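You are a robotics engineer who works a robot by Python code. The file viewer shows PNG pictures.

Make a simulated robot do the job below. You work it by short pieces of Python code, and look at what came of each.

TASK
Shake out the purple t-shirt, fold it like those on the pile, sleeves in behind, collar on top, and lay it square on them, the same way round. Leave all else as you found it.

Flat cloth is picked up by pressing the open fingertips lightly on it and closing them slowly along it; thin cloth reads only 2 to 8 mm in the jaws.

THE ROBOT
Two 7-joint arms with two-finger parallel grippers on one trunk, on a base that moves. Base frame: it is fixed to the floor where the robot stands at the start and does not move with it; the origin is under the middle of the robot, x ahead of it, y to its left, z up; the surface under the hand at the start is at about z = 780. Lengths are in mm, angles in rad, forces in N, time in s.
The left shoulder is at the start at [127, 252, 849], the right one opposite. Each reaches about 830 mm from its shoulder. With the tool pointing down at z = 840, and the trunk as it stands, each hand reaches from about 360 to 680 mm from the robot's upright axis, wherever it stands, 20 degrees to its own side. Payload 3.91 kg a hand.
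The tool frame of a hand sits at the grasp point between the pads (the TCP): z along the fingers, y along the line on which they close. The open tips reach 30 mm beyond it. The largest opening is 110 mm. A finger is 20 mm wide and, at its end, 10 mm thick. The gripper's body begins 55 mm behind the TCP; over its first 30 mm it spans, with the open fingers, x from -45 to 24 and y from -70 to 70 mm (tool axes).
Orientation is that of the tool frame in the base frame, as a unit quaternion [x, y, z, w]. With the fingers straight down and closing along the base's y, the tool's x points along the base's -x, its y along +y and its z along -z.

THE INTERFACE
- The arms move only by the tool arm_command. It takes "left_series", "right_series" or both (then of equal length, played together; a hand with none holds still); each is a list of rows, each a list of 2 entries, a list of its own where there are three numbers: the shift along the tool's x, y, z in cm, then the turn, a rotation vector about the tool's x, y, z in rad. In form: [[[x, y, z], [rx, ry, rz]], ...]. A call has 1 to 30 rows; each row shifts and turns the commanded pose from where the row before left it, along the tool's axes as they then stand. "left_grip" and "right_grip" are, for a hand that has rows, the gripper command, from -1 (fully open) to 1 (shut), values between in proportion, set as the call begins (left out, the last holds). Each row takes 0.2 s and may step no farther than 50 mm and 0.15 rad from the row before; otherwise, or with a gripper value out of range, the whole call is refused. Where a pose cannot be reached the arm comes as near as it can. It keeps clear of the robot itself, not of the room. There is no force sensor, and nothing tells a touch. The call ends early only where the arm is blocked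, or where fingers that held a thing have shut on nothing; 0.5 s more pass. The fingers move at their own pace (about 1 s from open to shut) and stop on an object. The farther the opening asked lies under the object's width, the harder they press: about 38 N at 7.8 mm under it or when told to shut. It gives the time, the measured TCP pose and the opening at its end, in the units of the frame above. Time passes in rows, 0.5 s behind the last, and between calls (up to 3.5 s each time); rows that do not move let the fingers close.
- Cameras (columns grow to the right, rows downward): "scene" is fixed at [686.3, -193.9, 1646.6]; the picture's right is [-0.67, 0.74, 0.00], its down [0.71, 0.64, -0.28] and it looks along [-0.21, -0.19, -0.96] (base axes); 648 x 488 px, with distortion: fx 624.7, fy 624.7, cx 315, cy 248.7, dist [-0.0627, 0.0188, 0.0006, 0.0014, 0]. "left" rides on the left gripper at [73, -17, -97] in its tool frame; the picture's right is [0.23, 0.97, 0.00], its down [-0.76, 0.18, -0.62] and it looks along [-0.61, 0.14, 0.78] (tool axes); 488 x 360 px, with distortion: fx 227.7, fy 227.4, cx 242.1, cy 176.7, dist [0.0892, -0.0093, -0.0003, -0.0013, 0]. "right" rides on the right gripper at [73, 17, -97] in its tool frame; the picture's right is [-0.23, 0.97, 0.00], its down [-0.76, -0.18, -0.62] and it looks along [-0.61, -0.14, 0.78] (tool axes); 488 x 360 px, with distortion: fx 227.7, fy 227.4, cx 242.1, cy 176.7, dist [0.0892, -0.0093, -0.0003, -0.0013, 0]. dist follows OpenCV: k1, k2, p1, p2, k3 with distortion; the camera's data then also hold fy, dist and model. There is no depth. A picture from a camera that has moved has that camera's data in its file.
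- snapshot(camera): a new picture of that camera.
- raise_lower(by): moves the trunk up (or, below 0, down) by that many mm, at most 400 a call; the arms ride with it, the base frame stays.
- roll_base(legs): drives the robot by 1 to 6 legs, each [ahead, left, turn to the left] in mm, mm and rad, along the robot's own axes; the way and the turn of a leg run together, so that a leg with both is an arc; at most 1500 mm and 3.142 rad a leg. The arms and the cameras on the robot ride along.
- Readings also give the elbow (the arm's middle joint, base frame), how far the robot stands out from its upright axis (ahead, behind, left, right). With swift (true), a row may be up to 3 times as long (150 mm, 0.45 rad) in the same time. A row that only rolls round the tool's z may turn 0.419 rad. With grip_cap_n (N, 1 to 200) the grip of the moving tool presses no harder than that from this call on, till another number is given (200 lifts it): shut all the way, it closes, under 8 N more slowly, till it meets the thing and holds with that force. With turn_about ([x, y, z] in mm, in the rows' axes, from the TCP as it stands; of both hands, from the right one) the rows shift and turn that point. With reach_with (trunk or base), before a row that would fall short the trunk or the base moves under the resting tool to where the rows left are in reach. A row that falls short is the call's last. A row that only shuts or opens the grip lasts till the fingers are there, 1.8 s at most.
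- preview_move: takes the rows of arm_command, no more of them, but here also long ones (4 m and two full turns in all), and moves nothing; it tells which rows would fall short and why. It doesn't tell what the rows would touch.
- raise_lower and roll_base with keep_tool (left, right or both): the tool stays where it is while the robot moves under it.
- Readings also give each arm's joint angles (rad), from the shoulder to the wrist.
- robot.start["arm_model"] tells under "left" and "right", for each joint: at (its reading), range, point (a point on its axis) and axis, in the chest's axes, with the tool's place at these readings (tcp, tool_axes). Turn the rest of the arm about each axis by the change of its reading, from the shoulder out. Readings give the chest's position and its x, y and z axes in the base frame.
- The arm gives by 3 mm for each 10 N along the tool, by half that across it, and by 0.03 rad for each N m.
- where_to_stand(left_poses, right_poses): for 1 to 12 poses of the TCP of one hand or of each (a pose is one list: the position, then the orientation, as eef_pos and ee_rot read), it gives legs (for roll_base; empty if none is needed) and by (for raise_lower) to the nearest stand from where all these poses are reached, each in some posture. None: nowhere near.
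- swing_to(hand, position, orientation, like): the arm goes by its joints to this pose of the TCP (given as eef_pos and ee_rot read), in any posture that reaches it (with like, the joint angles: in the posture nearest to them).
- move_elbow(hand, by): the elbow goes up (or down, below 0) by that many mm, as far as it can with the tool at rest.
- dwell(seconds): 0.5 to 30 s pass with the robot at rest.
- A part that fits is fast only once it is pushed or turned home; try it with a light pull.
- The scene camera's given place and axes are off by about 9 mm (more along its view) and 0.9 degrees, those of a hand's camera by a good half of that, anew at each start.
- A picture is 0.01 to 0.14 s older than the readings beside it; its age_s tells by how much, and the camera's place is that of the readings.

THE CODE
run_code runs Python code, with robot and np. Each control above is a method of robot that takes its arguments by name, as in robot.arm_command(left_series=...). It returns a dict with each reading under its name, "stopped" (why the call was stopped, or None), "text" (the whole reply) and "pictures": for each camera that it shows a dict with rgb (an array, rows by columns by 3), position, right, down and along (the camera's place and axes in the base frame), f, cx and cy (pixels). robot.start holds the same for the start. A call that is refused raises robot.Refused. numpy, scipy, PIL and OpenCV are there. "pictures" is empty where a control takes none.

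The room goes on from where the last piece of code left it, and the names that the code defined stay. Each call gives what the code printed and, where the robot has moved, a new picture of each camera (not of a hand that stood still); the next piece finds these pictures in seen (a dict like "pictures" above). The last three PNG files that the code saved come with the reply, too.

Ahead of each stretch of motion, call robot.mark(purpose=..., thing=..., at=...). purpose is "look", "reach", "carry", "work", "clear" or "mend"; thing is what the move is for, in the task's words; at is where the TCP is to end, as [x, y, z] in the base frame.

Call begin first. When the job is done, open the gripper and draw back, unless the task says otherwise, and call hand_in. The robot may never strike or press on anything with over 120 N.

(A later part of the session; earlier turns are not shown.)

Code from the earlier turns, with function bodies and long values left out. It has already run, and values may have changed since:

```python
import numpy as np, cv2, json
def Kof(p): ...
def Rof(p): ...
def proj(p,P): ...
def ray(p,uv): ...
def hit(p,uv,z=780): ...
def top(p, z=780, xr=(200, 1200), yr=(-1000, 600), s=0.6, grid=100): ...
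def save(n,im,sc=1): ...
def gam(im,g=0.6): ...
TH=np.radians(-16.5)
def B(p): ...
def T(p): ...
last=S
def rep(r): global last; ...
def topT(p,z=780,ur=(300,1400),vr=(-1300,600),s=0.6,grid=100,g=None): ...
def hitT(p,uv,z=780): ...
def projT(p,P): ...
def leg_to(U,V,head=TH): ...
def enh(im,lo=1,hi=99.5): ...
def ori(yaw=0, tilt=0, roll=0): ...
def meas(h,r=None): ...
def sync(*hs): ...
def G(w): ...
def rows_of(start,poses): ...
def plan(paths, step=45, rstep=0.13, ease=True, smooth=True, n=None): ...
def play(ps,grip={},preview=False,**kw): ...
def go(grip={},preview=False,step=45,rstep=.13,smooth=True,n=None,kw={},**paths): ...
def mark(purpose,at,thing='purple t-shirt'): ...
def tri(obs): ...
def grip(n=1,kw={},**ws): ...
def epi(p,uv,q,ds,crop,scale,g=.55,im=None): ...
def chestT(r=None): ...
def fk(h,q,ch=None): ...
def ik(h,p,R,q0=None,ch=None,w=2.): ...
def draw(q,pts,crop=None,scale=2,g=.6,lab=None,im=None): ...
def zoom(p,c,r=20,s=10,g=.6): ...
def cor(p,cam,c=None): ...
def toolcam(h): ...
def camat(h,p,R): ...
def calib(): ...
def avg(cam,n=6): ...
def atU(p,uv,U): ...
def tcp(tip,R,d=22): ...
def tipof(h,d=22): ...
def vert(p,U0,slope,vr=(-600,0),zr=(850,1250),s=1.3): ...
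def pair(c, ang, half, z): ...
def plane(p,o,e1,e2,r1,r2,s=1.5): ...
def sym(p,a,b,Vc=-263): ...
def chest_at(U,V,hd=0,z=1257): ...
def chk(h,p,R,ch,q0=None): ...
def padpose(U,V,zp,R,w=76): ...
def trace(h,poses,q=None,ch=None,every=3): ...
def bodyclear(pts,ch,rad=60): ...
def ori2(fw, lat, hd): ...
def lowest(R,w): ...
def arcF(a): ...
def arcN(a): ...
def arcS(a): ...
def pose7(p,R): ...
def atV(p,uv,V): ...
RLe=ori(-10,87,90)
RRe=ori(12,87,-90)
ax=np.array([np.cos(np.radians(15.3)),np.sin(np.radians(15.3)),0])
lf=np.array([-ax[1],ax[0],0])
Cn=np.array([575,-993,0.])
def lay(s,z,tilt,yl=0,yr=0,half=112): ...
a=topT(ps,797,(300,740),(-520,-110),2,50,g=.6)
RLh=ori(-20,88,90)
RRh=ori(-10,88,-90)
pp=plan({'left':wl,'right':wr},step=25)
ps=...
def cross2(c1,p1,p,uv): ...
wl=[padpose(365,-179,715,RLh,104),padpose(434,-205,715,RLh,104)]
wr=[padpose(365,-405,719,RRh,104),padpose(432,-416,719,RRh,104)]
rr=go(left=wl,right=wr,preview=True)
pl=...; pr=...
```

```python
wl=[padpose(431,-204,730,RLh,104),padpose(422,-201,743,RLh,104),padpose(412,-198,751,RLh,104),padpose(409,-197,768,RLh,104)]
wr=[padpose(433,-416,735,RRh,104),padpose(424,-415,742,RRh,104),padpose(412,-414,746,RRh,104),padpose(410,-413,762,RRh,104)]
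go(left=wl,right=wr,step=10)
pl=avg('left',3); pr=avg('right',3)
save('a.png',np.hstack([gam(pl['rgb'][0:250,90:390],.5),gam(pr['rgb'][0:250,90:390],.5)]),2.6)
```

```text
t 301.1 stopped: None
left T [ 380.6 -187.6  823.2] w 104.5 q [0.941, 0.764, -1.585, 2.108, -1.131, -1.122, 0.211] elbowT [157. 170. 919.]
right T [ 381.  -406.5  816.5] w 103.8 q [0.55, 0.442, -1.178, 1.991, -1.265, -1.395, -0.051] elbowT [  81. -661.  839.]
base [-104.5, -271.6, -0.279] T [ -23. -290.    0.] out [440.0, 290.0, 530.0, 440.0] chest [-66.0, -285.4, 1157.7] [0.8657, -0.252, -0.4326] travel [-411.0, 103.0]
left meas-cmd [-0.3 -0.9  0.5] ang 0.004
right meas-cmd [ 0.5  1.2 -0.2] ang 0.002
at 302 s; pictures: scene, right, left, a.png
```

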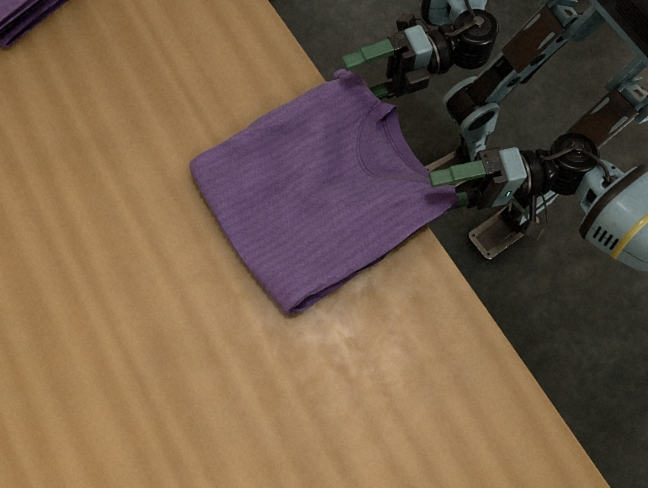

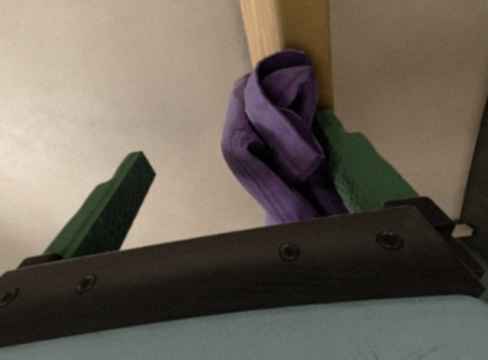

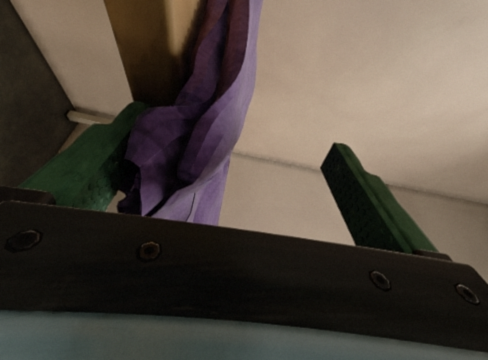

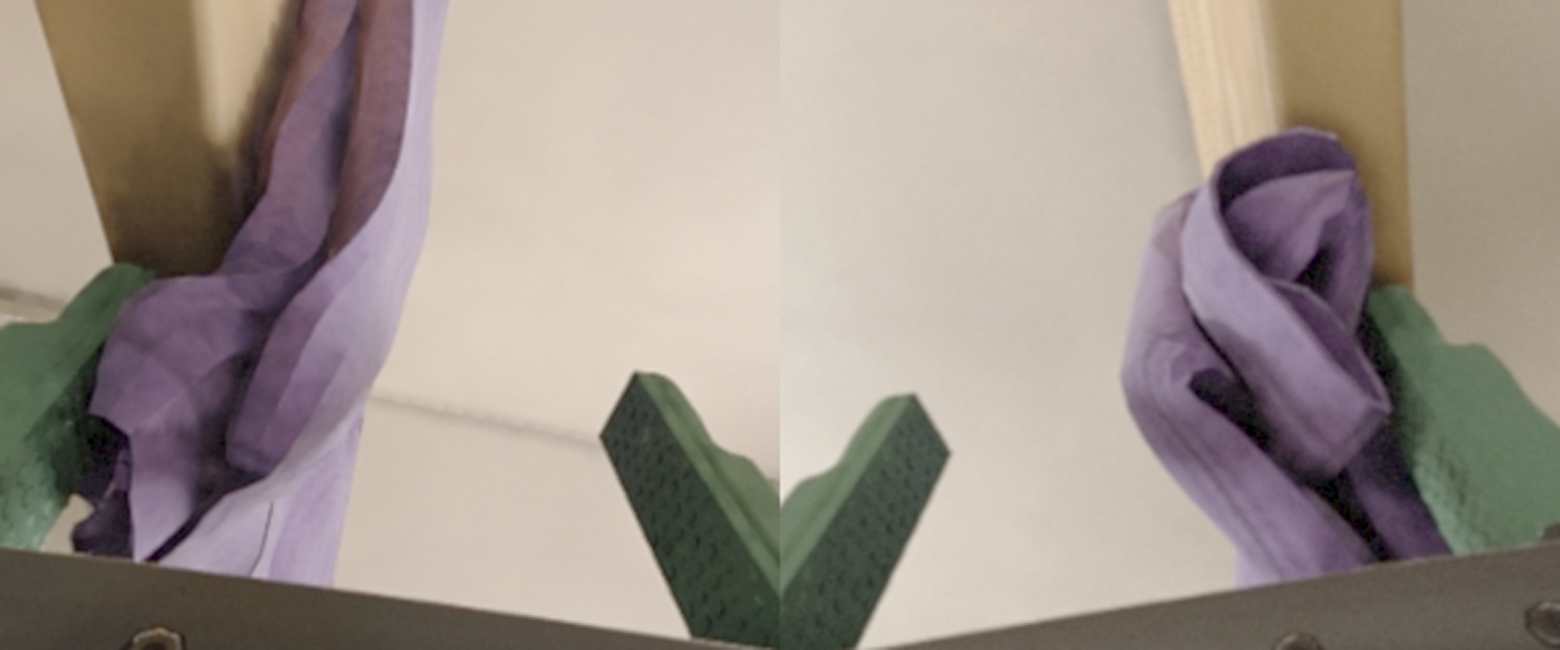

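```python
pr=avg('right',8); ps=avg('scene',8)
P,R=meas('right')
s=1 if R.apply([0,1,0])[2]<0 else -1
pts=[P+R.apply([x,s*53.6,z]) for x in (10,-10) for z in (30,20,10,0)]
save('a.png',draw(pr,pts,crop=(210,30,380,230),scale=6,g=.4,lab=[0,10,20,30]*2))
save('b.png',zoom(ps,(360,90),40,10,.5))
```

```text
at 302 s; pictures: a.png, b.png
```

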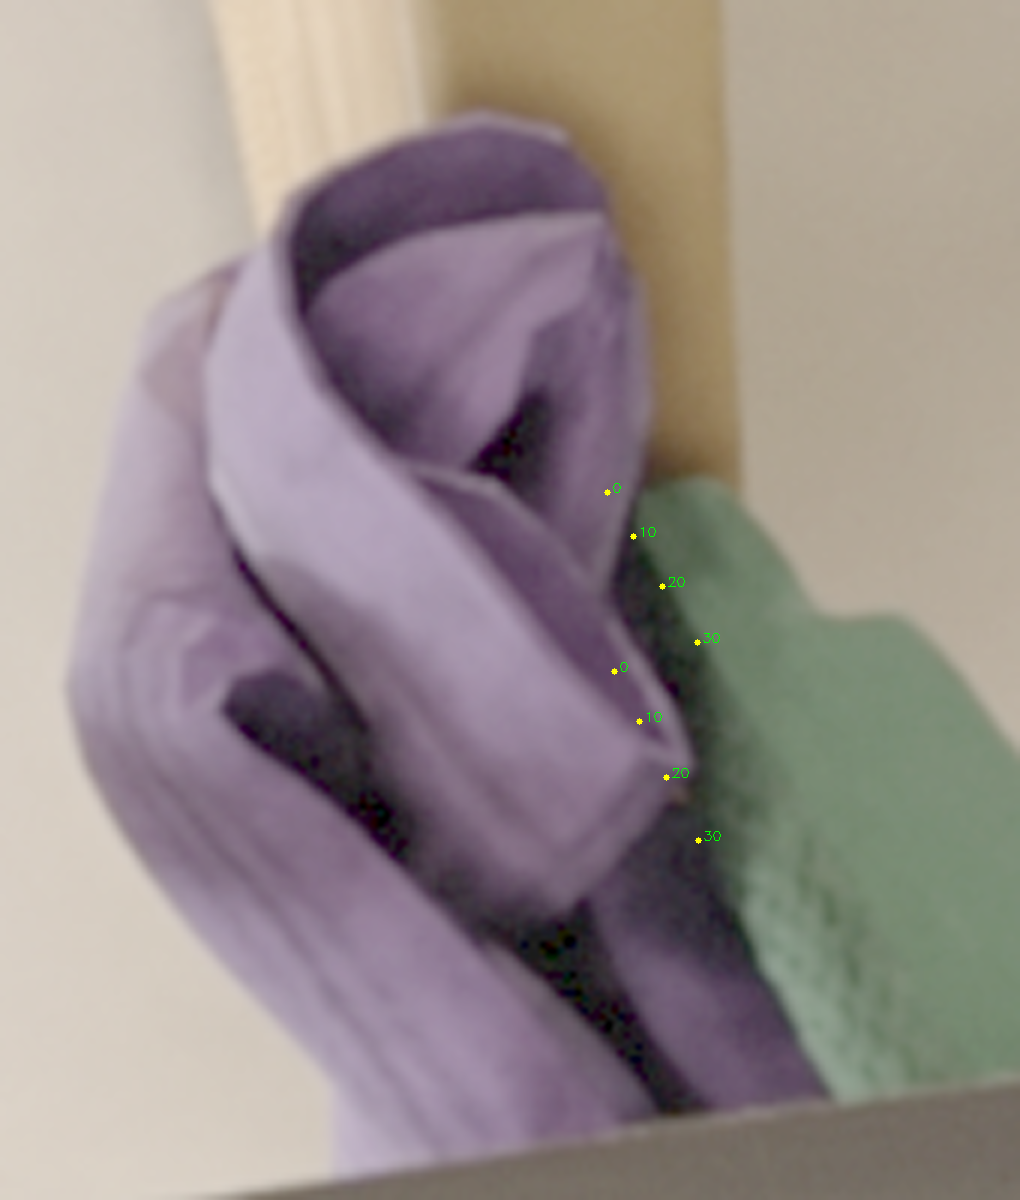

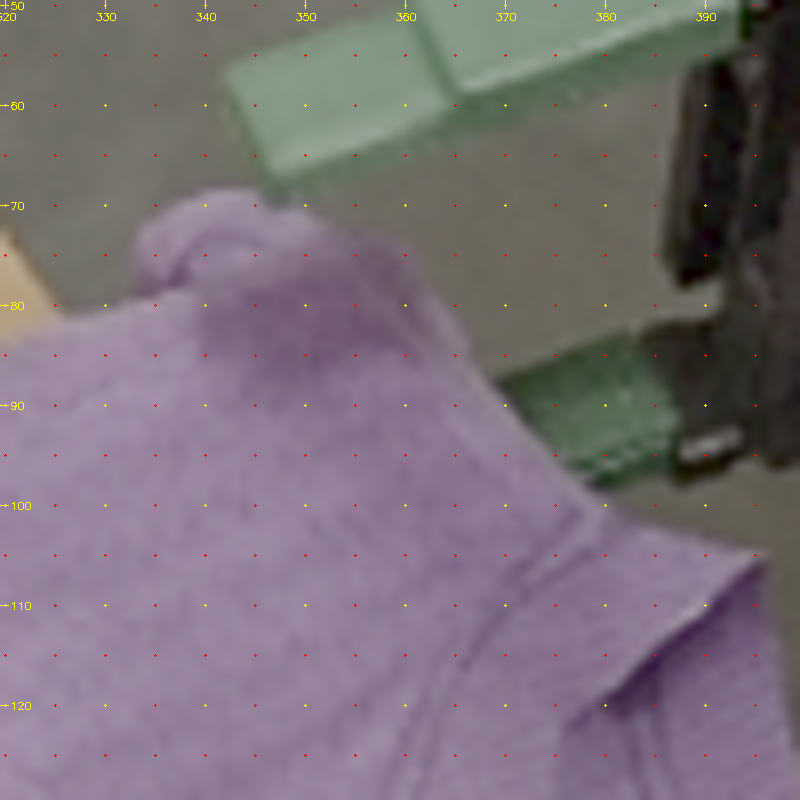

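```python
go(left=[tcp([411,-198,787],RLh,30)],right=[tcp([413,-412,781],RRh,30)],grip={'left':0,'right':0},n=6)
pl=avg('left',3); pr=avg('right',3); ps=avg('scene',4)
save('a.png',np.hstack([gam(pl['rgb'][0:250,90:390],.5),gam(pr['rgb'][0:250,90:390],.5)]),2.6)
save('b.png',topT(ps,797,(300,740),(-520,-110),2,50,g=.6))
```

```text
t 303.8 stopped: None
left T [ 382.3 -189.1  790. ] w 8.4 q [0.908, 0.726, -1.588, 1.986, -1.215, -1.105, 0.307] elbowT [153. 159. 907.]
right T [ 383.4 -405.6  782.3] w 7.8 q [0.555, 0.422, -1.199, 1.866, -1.3, -1.386, 0.061] elbowT [  83. -654.  836.]
base [-104.5, -271.6, -0.279] T [ -23. -290.    0.] out [440.0, 290.0, 520.0, 430.0] chest [-66.2, -285.3, 1157.3] [0.8655, -0.2519, -0.433] travel [-411.0, 103.0]
left meas-cmd [-0.6 -1.4  2. ] ang 0.008
right meas-cmd [-0.1  1.2  0.3] ang 0.005
at 304 s; pictures: scene, right, left, a.png, b.png
```

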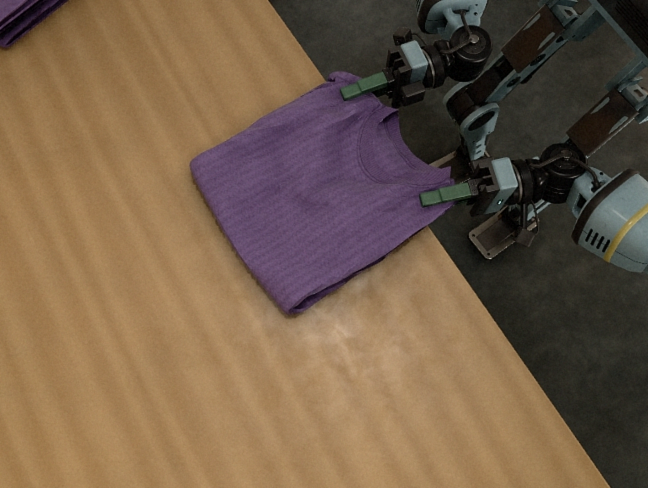

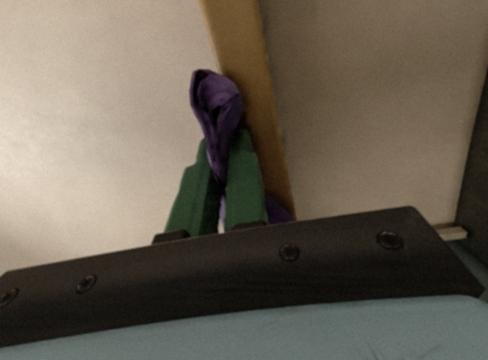

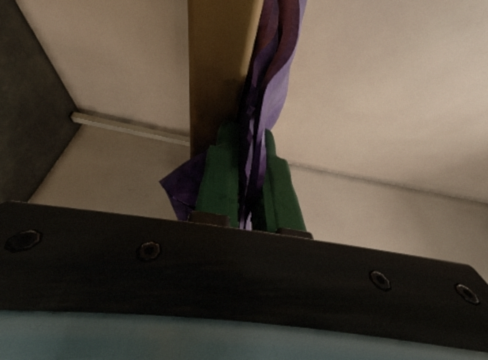

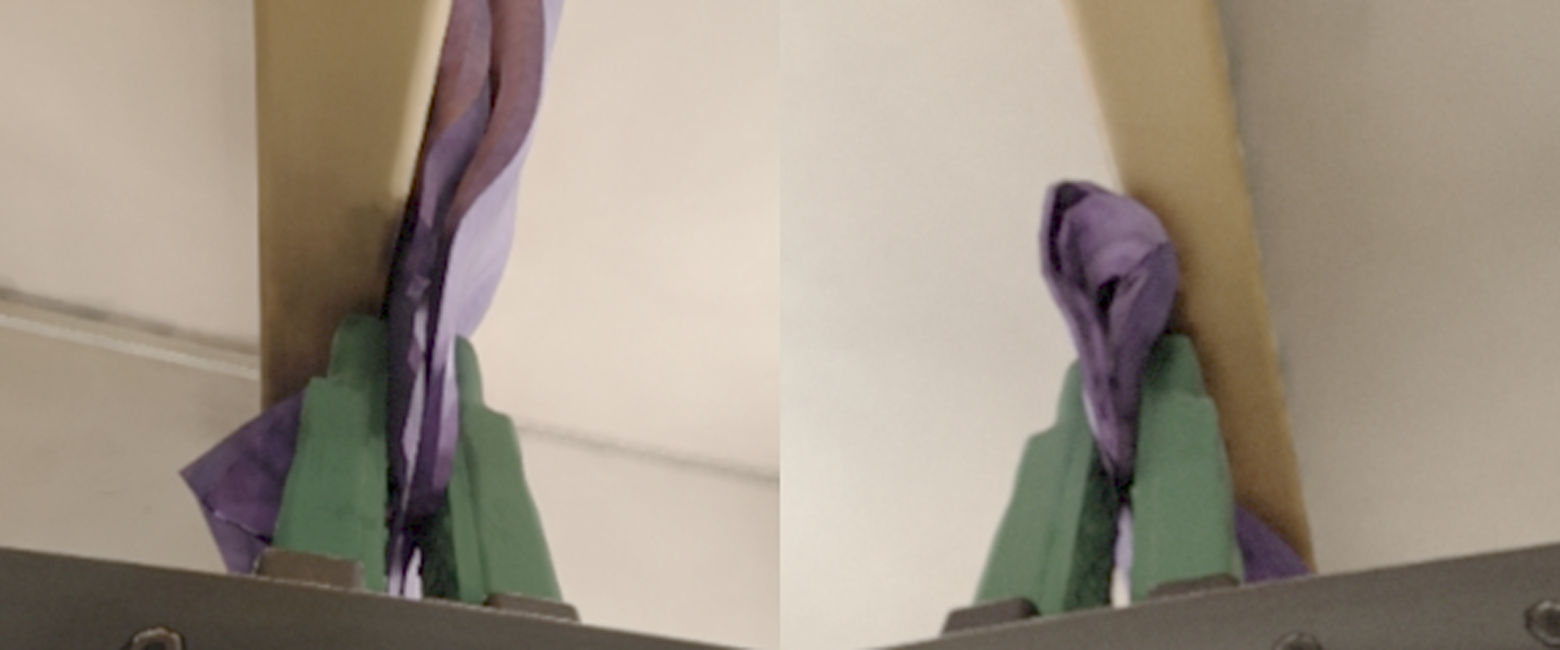

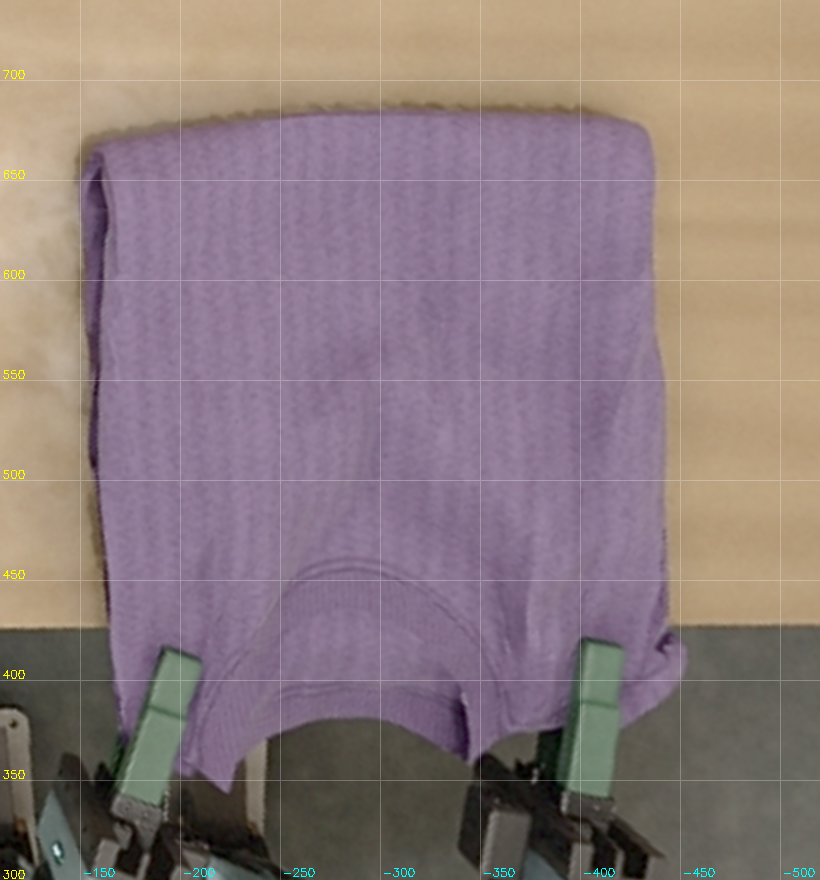

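```python
def pairpose(c,yaw,tilt,half=110.5):
    # c: middle of the two fingertips; yaw: of the line between them (0.5 deg at the grip)
    d=np.array([-np.sin(np.radians(yaw)),np.cos(np.radians(yaw)),0])*half; c=np.array(c,float); dy=yaw-0.5
    return tcp(c+d,ori(-20+dy,tilt,90),30),tcp(c-d,ori(-10+dy,tilt,-90),30)
def layp(s,z,tilt): return pairpose(Cn+ax*s+[0,0,z],13.9,tilt)
path=[(315,1145,70),(300,1095,70),(220,1020,72),(130,930,74),(70,880,75),(43,852,75),(-15,865,75)]
res=[]
for bU in (120,170,220):
  for bV in (-600,-640,-680):
    for hd in (-15,-23,-31):
      ch=chest_at(bU,bV,hd,1200); ql=[1.43,.29,-.92,1.74,-.14,-1.78,-.49]; qr=[1.65,.1,-.96,.97,.63,-.7,-1.18]
      err=0; eV=0; j6=0; j4=9; cl=999; j6r=9
      for s,z,t in path:
        l,r_=layp(s,z,t); ql,e1,a1=ik('left',*l,ql,ch,w=1.); qr,e2,a2=ik('right',*r_,qr,ch,w=1.)
        err=max(err,e1+300*a1,e2+300*a2); eV=min(eV,fk('right',qr,ch)[2][3][1]); j6=max(j6,abs(ql[5])); j4=min(j4,qr[3]); cl=min(cl,bodyclear(fk('left',ql,ch)[2],ch)); j6r=min(j6r,abs(qr[5]))
      if err<3: print(bU,bV,hd,'elbowV',round(eV),'L j6',round(j6,2),'R j4',round(j4,2),'R j6',round(j6r,2),'clear',cl)
```

```text
120 -600 -15 elbowV -1116 L j6 1.64 R j4 0.57 R j6 0.11 clear 98
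120 -640 -15 elbowV -1137 L j6 1.67 R j4 0.71 R j6 0.2 clear 101
120 -680 -15 elbowV -1162 L j6 1.71 R j4 0.79 R j6 0.28 clear 105
170 -600 -23 elbowV -1114 L j6 1.82 R j4 0.74 R j6 0.08 clear 95
170 -640 -15 elbowV -1142 L j6 1.79 R j4 1.13 R j6 0.16 clear 90
170 -640 -23 elbowV -1134 L j6 1.88 R j4 0.85 R j6 0.18 clear 99
170 -640 -31 elbowV -1106 L j6 1.97 R j4 0.2 R j6 0.24 clear 106
170 -680 -15 elbowV -1170 L j6 1.82 R j4 1.19 R j6 0.26 clear 80
170 -680 -23 elbowV -1157 L j6 1.91 R j4 0.92 R j6 0.27 clear 96
170 -680 -31 elbowV -1135 L j6 1.99 R j4 0.49 R j6 0.27 clear 97
220 -600 -23 elbowV -1115 L j6 1.92 R j4 1.14 R j6 0.04 clear 80
220 -600 -31 elbowV -1111 L j6 1.99 R j4 0.86 R j6 0.03 clear 87
220 -640 -15 elbowV -1157 L j6 1.89 R j4 1.42 R j6 0.12 clear 49
220 -640 -23 elbowV -1137 L j6 1.98 R j4 1.22 R j6 0.14 clear 69
220 -640 -31 elbowV -1127 L j6 1.99 R j4 0.96 R j6 0.15 clear 74
220 -680 -15 elbowV -1186 L j6 1.94 R j4 1.47 R j6 0.21 clear 34
220 -680 -23 elbowV -1164 L j6 1.99 R j4 1.27 R j6 0.23 clear 53
220 -680 -31 elbowV -1149 L j6 1.99 R j4 1.03 R j6 0.24 clear 59
at 304 s; pictures: none, as the robot has not moved
```

```python
W=[pairpose((410,-305,803),0.5,88,107.5),pairpose((438,-305,880),0.5,84,109),pairpose((525,-303,1005),0.5,76,110.5),pairpose((625,-302,1085),1,70,110.5)]
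W2=[pairpose((700,-345,1105),15,70),pairpose((755,-388,1108),28.4,70)]
rr=go(left=[w[0] for w in W+W2],right=[w[1] for w in W+W2],preview=True)
mark('carry',layp(43,852,75)[1][0],'folded purple t-shirt')
go(left=[w[0] for w in W],right=[w[1] for w in W],step=32)
pl=avg('left',3); pr=avg('right',3); ps=avg('scene',4)
save('a.png',np.hstack([gam(pl['rgb'],.5),gam(pr['rgb'],.5)]),1.6)
save('b.png',gam(ps['rgb'][0:400,50:500]),2.2)
```

```text
every row is in reach
t 307.4 stopped: None
left T [ 596.8 -182.6 1095.4] w 8.1 q [1.801, 0.696, -1.267, 1.979, 0.464, -1.051, -0.483] elbowT [ 303.  152. 1098.]
right T [ 599.9 -406.8 1094.8] w 7.8 q [1.288, 0.11, -0.63, 1.904, -0.262, -1.625, -0.881] elbowT [ 301. -562.  944.]
base [-104.5, -271.6, -0.279] T [ -23. -290.    0.] out [660.0, 290.0, 520.0, 340.0] chest [-65.4, -285.6, 1156.8] [0.8652, -0.2518, -0.4335] travel [-411.0, 103.0]
left meas-cmd [ 0.3 -0.5  0.1] ang 0.003
right meas-cmd [ 0.8  1.1 -0.5] ang 0.004
at 309 s; pictures: scene, right, left, a.png, b.png
```

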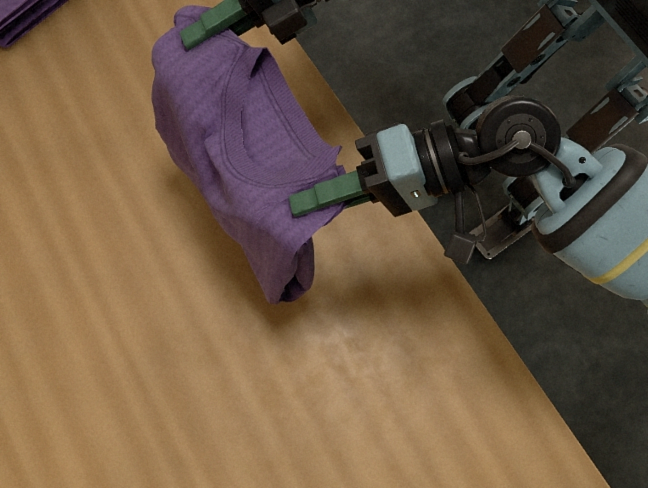

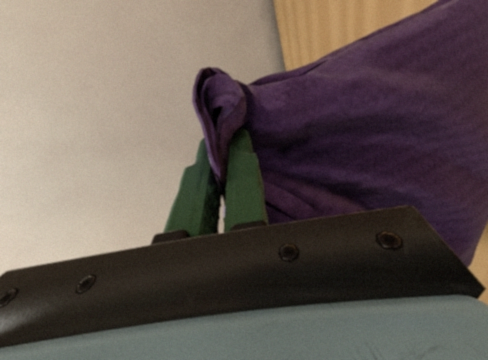

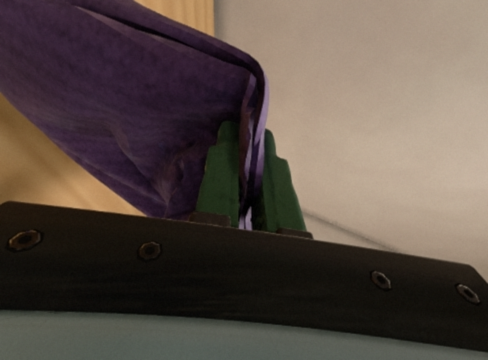

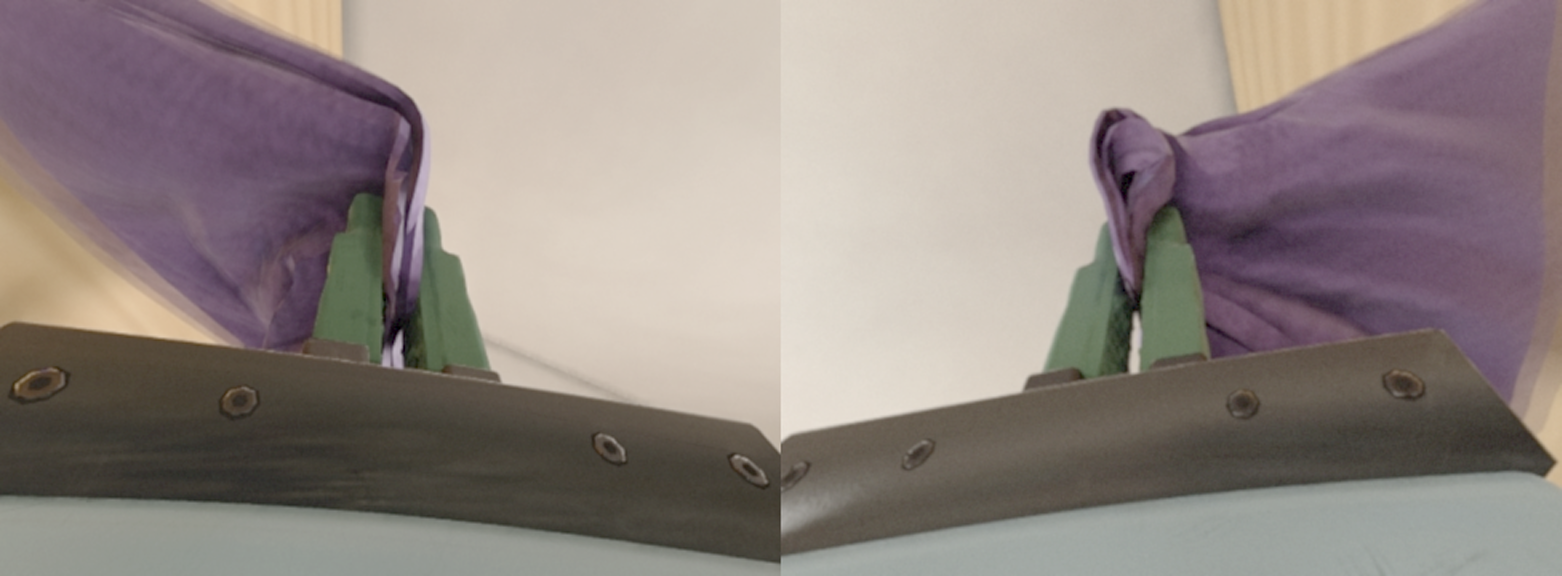

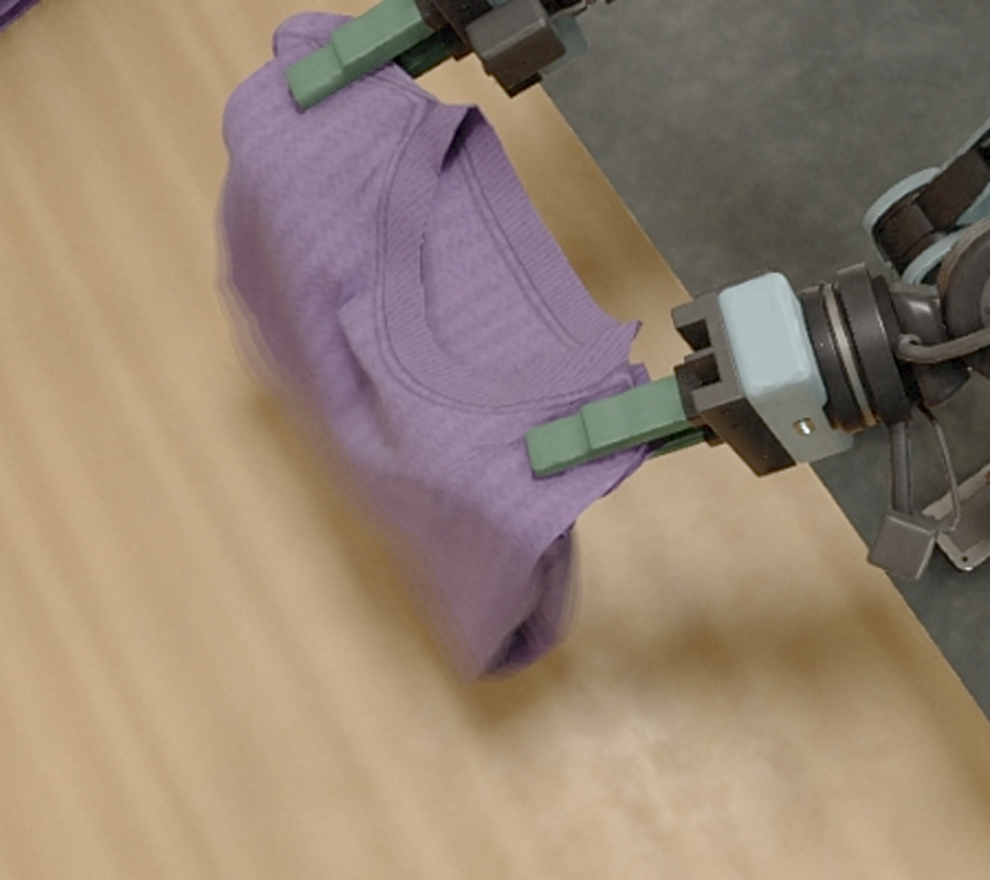

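```python
ps=avg('scene',5); pl=avg('left',4); pr=avg('right',4)
save('a.png',np.hstack([gam(pl['rgb'],.5),gam(pr['rgb'],.5)]),1.6)
save('b.png',zoom(ps,(280,270),50,9,.5))
for uv in [(268,303),(290,300),(310,280)]: print(uv,[atV(ps,uv,V) for V in (-155,-165,-175)])
for uv in [(470,150),(478,200),(465,262),(487,100)]: print(uv,[atU(pr,uv,U) for U in (610,630,650)])
```

```text
(268, 303) [array([ 688., -155.,  932.]), array([ 686., -165.,  887.]), array([ 684., -175.,  841.])]
(290, 300) [array([ 660., -155.,  882.]), array([ 657., -165.,  833.]), array([ 653., -175.,  784.])]
(310, 280) [array([ 631., -155.,  924.]), array([ 625., -165.,  878.]), array([ 619., -175.,  831.])]
(470, 150) [array([ 610. , -339. ,  907.8]), array([ 630. , -319. ,  875.7]), array([ 650. , -299. ,  843.5])]
(478, 200) [array([ 610. , -280.1,  887.9]), array([ 630. , -250.4,  852.5]), array([ 650. , -220.7,  817.1])]
(465, 262) [array([ 610. , -197.5,  887.7]), array([ 630. , -154.1,  852.2]), array([ 650. , -110.7,  816.8])]
(487, 100) [array([ 610. , -375.8,  902.6]), array([ 630. , -361.9,  869.6]), array([ 650. , -348. ,  836.6])]
at 310 s; pictures: a.png, b.png
```

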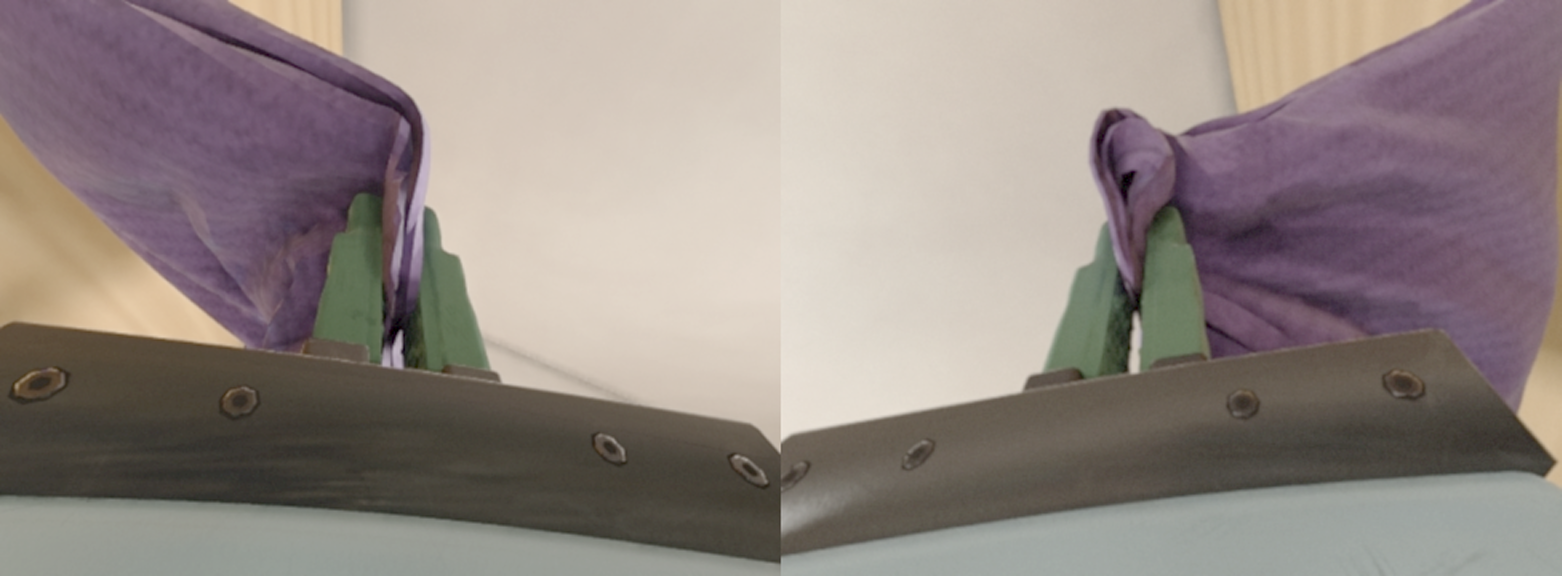

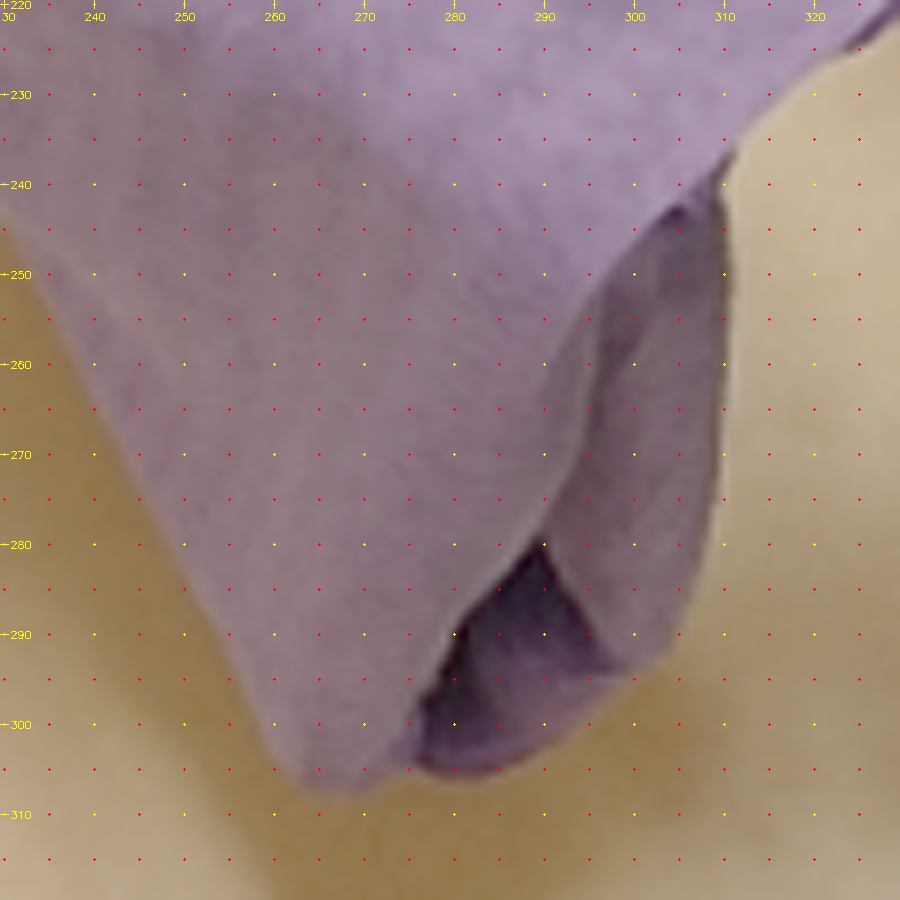

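```python
W2=[pairpose((685,-345,1094),14,70),pairpose((733,-400,1096),28.4,70)]
pp=plan({'left':[w[0] for w in W2],'right':[w[1] for w in W2]},step=30,rstep=.09)
rr=play(pp,preview=True)
if 'every row' in rr['text']:
    play(pp)
    r=robot.raise_lower(by=42); rep(r); sync()
    lg=leg_to(150,-620,TH+np.radians(-14)); print(lg)
    r=robot.roll_base(legs=[lg]); rep(r); sync()
    print(np.round(tipof('left',30)),np.round(tipof('right',30)))
    pl=avg('left',4); pr=avg('right',4); ps=avg('scene',3)
    save('a.png',np.hstack([gam(pl['rgb'],.5),gam(pr['rgb'],.5)]),1.6)
```

```text
every row is in reach
t 311.8 stopped: None
left T [ 652.6 -307.  1105.6] w 8.1 q [1.885, 0.056, -1.323, 1.398, 0.19, -1.524, -0.246] elbowT [ 367.  -49. 1111.]
right T [ 759.6 -505.2 1105.5] w 7.8 q [1.52, 0.326, -0.445, 1.26, 0.611, -0.937, -1.511] elbowT [ 331. -637. 1020.]
base [-104.5, -271.5, -0.279] T [ -23. -290.    0.] out [820.0, 290.0, 320.0, 420.0] chest [-65.3, -285.4, 1156.9] [0.8653, -0.2518, -0.4335] travel [-411.0, 103.0]
left meas-cmd [ 0.  -0.3 -0.7] ang 0.005
right meas-cmd [ 0.8  0.7 -0.8] ang 0.008
t 313.0 stopped: None
left T [ 654.  -306.8 1146.8] w 8.1 q [1.566, -0.058, -0.991, 1.326, -0.101, -1.477, -0.517] elbowT [ 335.  -83. 1095.]
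right T [ 760.4 -504.6 1146.1] w 7.8 q [1.508, 0.386, -0.63, 1.164, 0.705, -0.82, -1.449] elbowT [ 321. -652. 1091.]
base [-104.4, -271.6, -0.279] T [ -23. -290.    0.] out [820.0, 280.0, 320.0, 440.0] chest [-80.2, -281.4, 1202.4] [0.9011, -0.2622, -0.3453] travel [-453.0, 61.0]
[211.0679212186824, -308.1668286847672, -0.25332542185827045]
t 316.4 stopped: None
left T [ 798.5 -810.5 1148.2] w 8.1 q [1.566, -0.058, -0.991, 1.326, -0.099, -1.477, -0.513] elbowT [ 549. -513. 1096.]
right T [  850.6 -1029.4  1147.6] w 7.8 q [1.508, 0.386, -0.628, 1.166, 0.707, -0.822, -1.45] elbowT [  389. -1059.  1091.]
base [-37.1, -638.3, -0.54] T [ 146. -623.    0.] out [820.0, 280.0, 320.0, 440.0] chest [-12.4, -652.5, 1202.4] [0.8036, -0.4854, -0.3443] travel [-453.0, 61.0]
[ 826. -814. 1138.] [  879. -1028.  1137.]
at 317 s; pictures: scene, right, left, a.png
```

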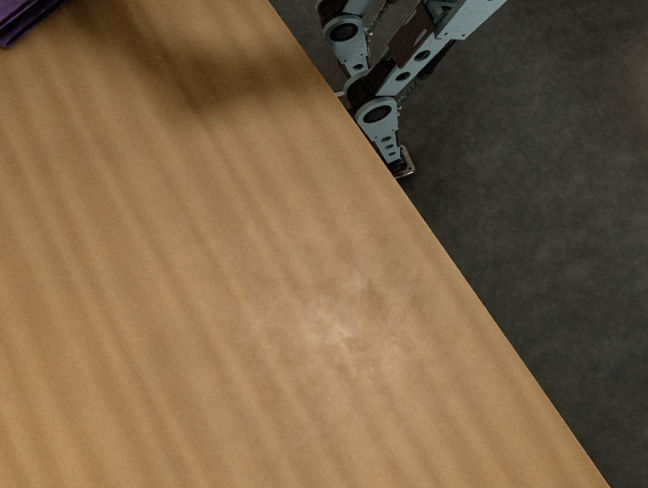

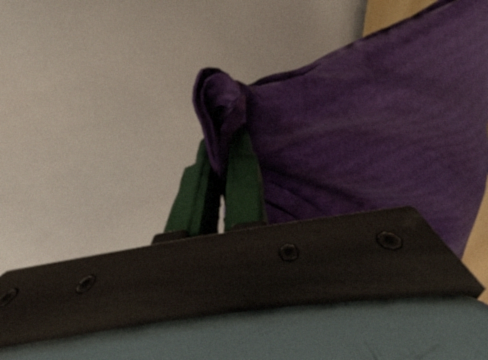

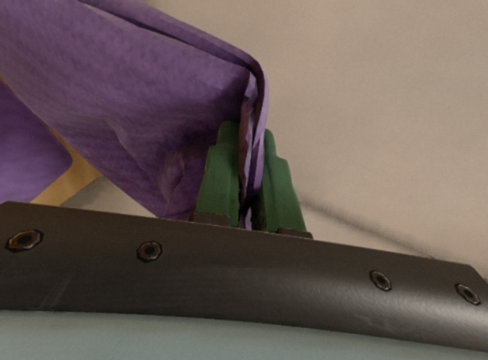

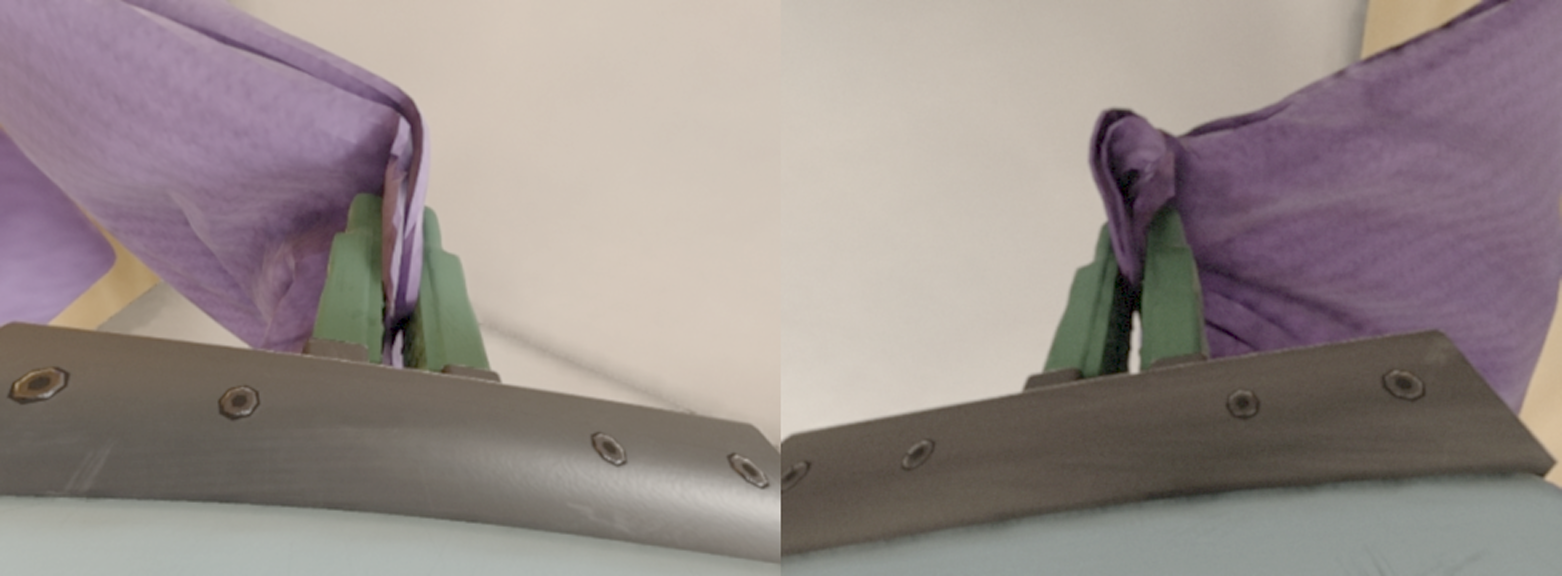

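```python
pl=avg('left',5); ps=avg('scene',6)
PC=[(843,-778,834),(913,-1040,834),(612,-1129,834),(538,-857,834)]
def outline(z=834,n=6):
    o=[]
    for i in range(4):
        a,b=np.array(PC[i],float),np.array(PC[(i+1)%4],float)
        o+=[np.r_[(a+(b-a)*t)[:2],z] for t in np.arange(n)/n]
    return o
save('a.png',draw(pl,outline(),crop=(0,40,180,230),scale=5,g=.5,lab=['']*24))
im=draw(ps,outline(),crop=(0,0,130,80),scale=8,g=.5,lab=['']*24); im=draw(ps,outline(782),crop=(0,0,130,80),scale=8,lab=['t']*24,im=im)
save('b.png',im)
for uv in [(72,163),(20,200),(55,183)]: print(uv,np.round(hitT(pl,uv,830)))
for uv in [(100,177),(62,204)]: print('table end',uv,np.round(hitT(pl,uv,780)))
c=(tipof('left',30)+tipof('right',30))/2; print('s',(c-Cn)@ax,'lat',(c-Cn)@lf)
```

```text
(72, 163) [  911. -1059.   830.]
(20, 200) [  826. -1068.   830.]
(55, 183) [  874. -1076.   830.]
table end (100, 177) [  983. -1187.   780.]
table end (62, 204) [  890. -1184.   780.]
s 286.75834958241967 lat -3.8003896209882186
at 317 s; pictures: a.png, b.png
```

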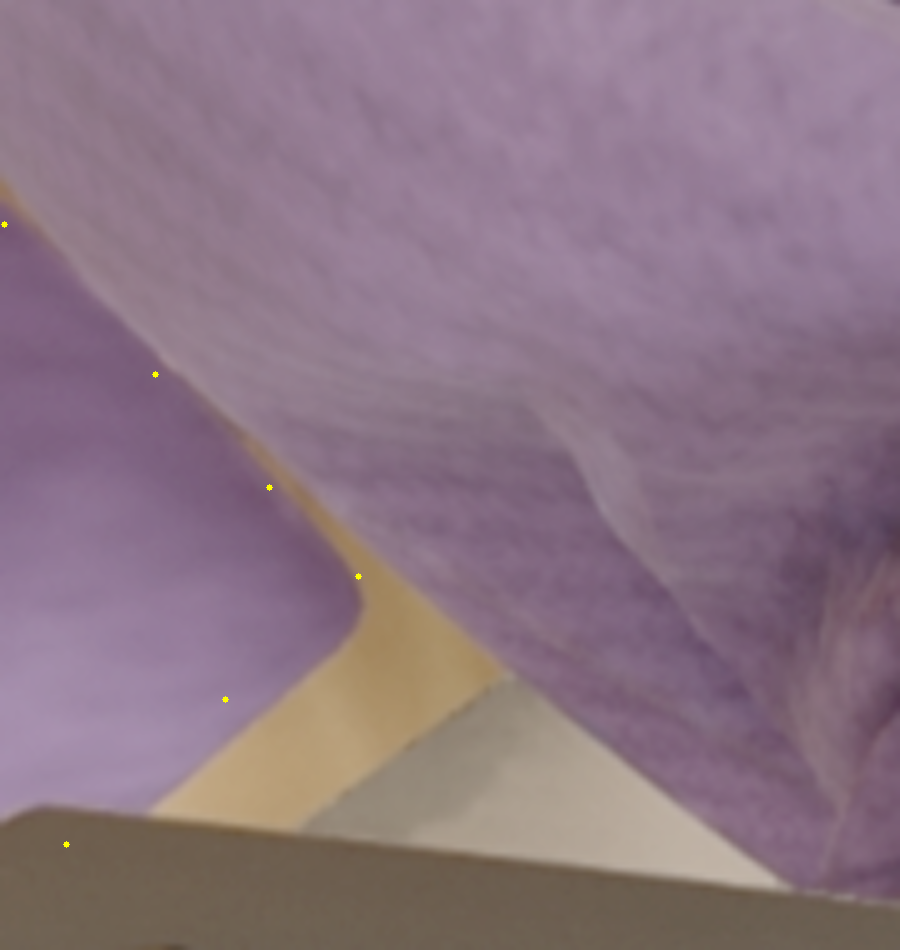

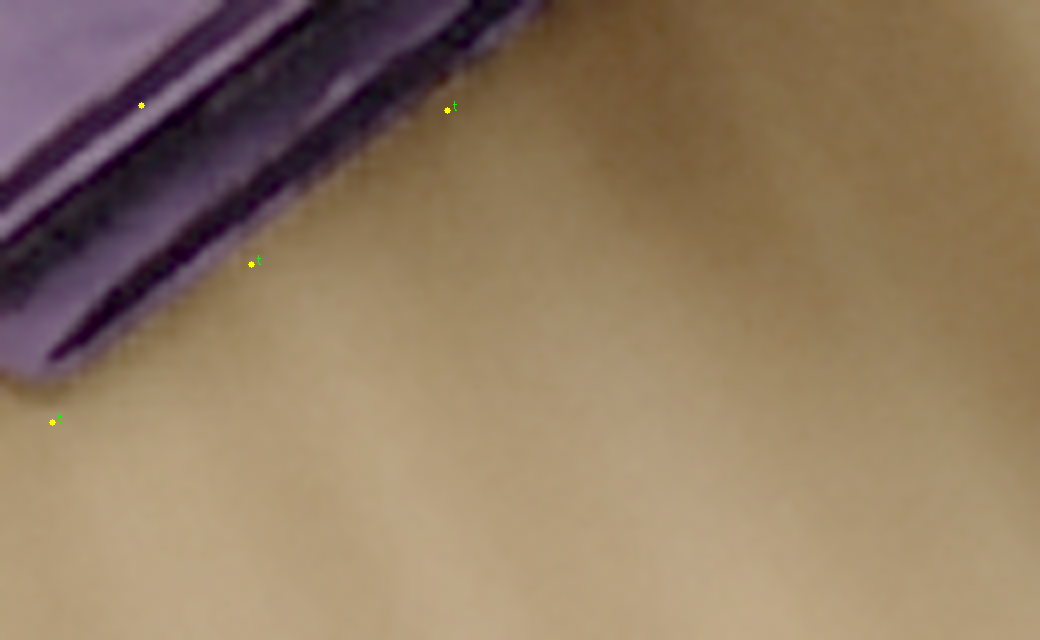

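```python
LAT=-5
def layp(s,z,tilt,lat=None,yaw=13.9,half=110.5): return pairpose(Cn+ax*s+lf*(LAT if lat is None else lat)+[0,0,z],yaw,tilt,half)
W=[layp(283,1097,70),layp(245,1072,70),layp(195,1035,71),layp(145,985,72),layp(104,940,73)]
Wall=W+[layp(64,890,75),layp(43,858,76)]
pp=plan({'left':[w[0] for w in Wall],'right':[w[1] for w in Wall]},step=25)
q=last['right_joint angles']
for i,(p,R) in enumerate(pp['right']):
    q,e,ea=ik('right',p,R,q,w=3.)
    if i%4==0: print(i,np.round(q,2),np.round(fk('right',q)[2][3]))
rr=play(pp,preview=True)
if 'every row' in rr['text']:
    go(left=[w[0] for w in W],right=[w[1] for w in W],step=24)
    pl=avg('left',4); pr=avg('right',4); ps=avg('scene',3)
    save('a.png',np.hstack([gam(pl['rgb'],.5),gam(pr['rgb'],.5)]),1.6)
    save('b.png',np.hstack([draw(pl,outline(839),scale=1.6,g=.5,lab=['']*24),draw(pr,outline(839),scale=1.6,g=.5,lab=['']*24)]))
```

```text
0 [ 1.48  0.39 -0.63  1.17  0.71 -0.8  -1.46] [  386. -1059.  1084.]
4 [ 1.25  0.54 -0.59  1.43  0.68 -0.76 -1.39] [  326. -1091.  1031.]
8 [ 0.97  0.69 -0.51  1.65  0.64 -0.63 -1.33] [  247. -1115.   993.]
12 [ 0.68  0.78 -0.43  1.72  0.59 -0.42 -1.31] [  173. -1121.   972.]
16 [ 0.48  0.8  -0.4   1.67  0.56 -0.16 -1.34] [  126. -1115.   960.]
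every row is in reach
t 320.1 stopped: None
left T [ 621.5 -860.9  948.7] w 8.1 q [1.155, -0.168, -1.372, 1.436, -0.515, -1.639, -0.15] elbowT [ 464. -533.  976.]
right T [  674.7 -1080.4   948.9] w 7.8 q [0.747, 0.778, -0.471, 1.719, 0.585, -0.459, -1.285] elbowT [  188. -1126.   978.]
base [-37.0, -638.7, -0.54] T [ 146. -623.    0.] out [660.0, 280.0, 320.0, 550.0] chest [-12.5, -653.8, 1202.6] [0.8037, -0.4853, -0.3443] travel [-453.0, 61.0]
left meas-cmd [-0.1 -1.1 -0.1] ang 0.005
right meas-cmd [ 0.2 -1.   0.1] ang 0.004
at 320 s; pictures: scene, right, left, a.png, b.png
```

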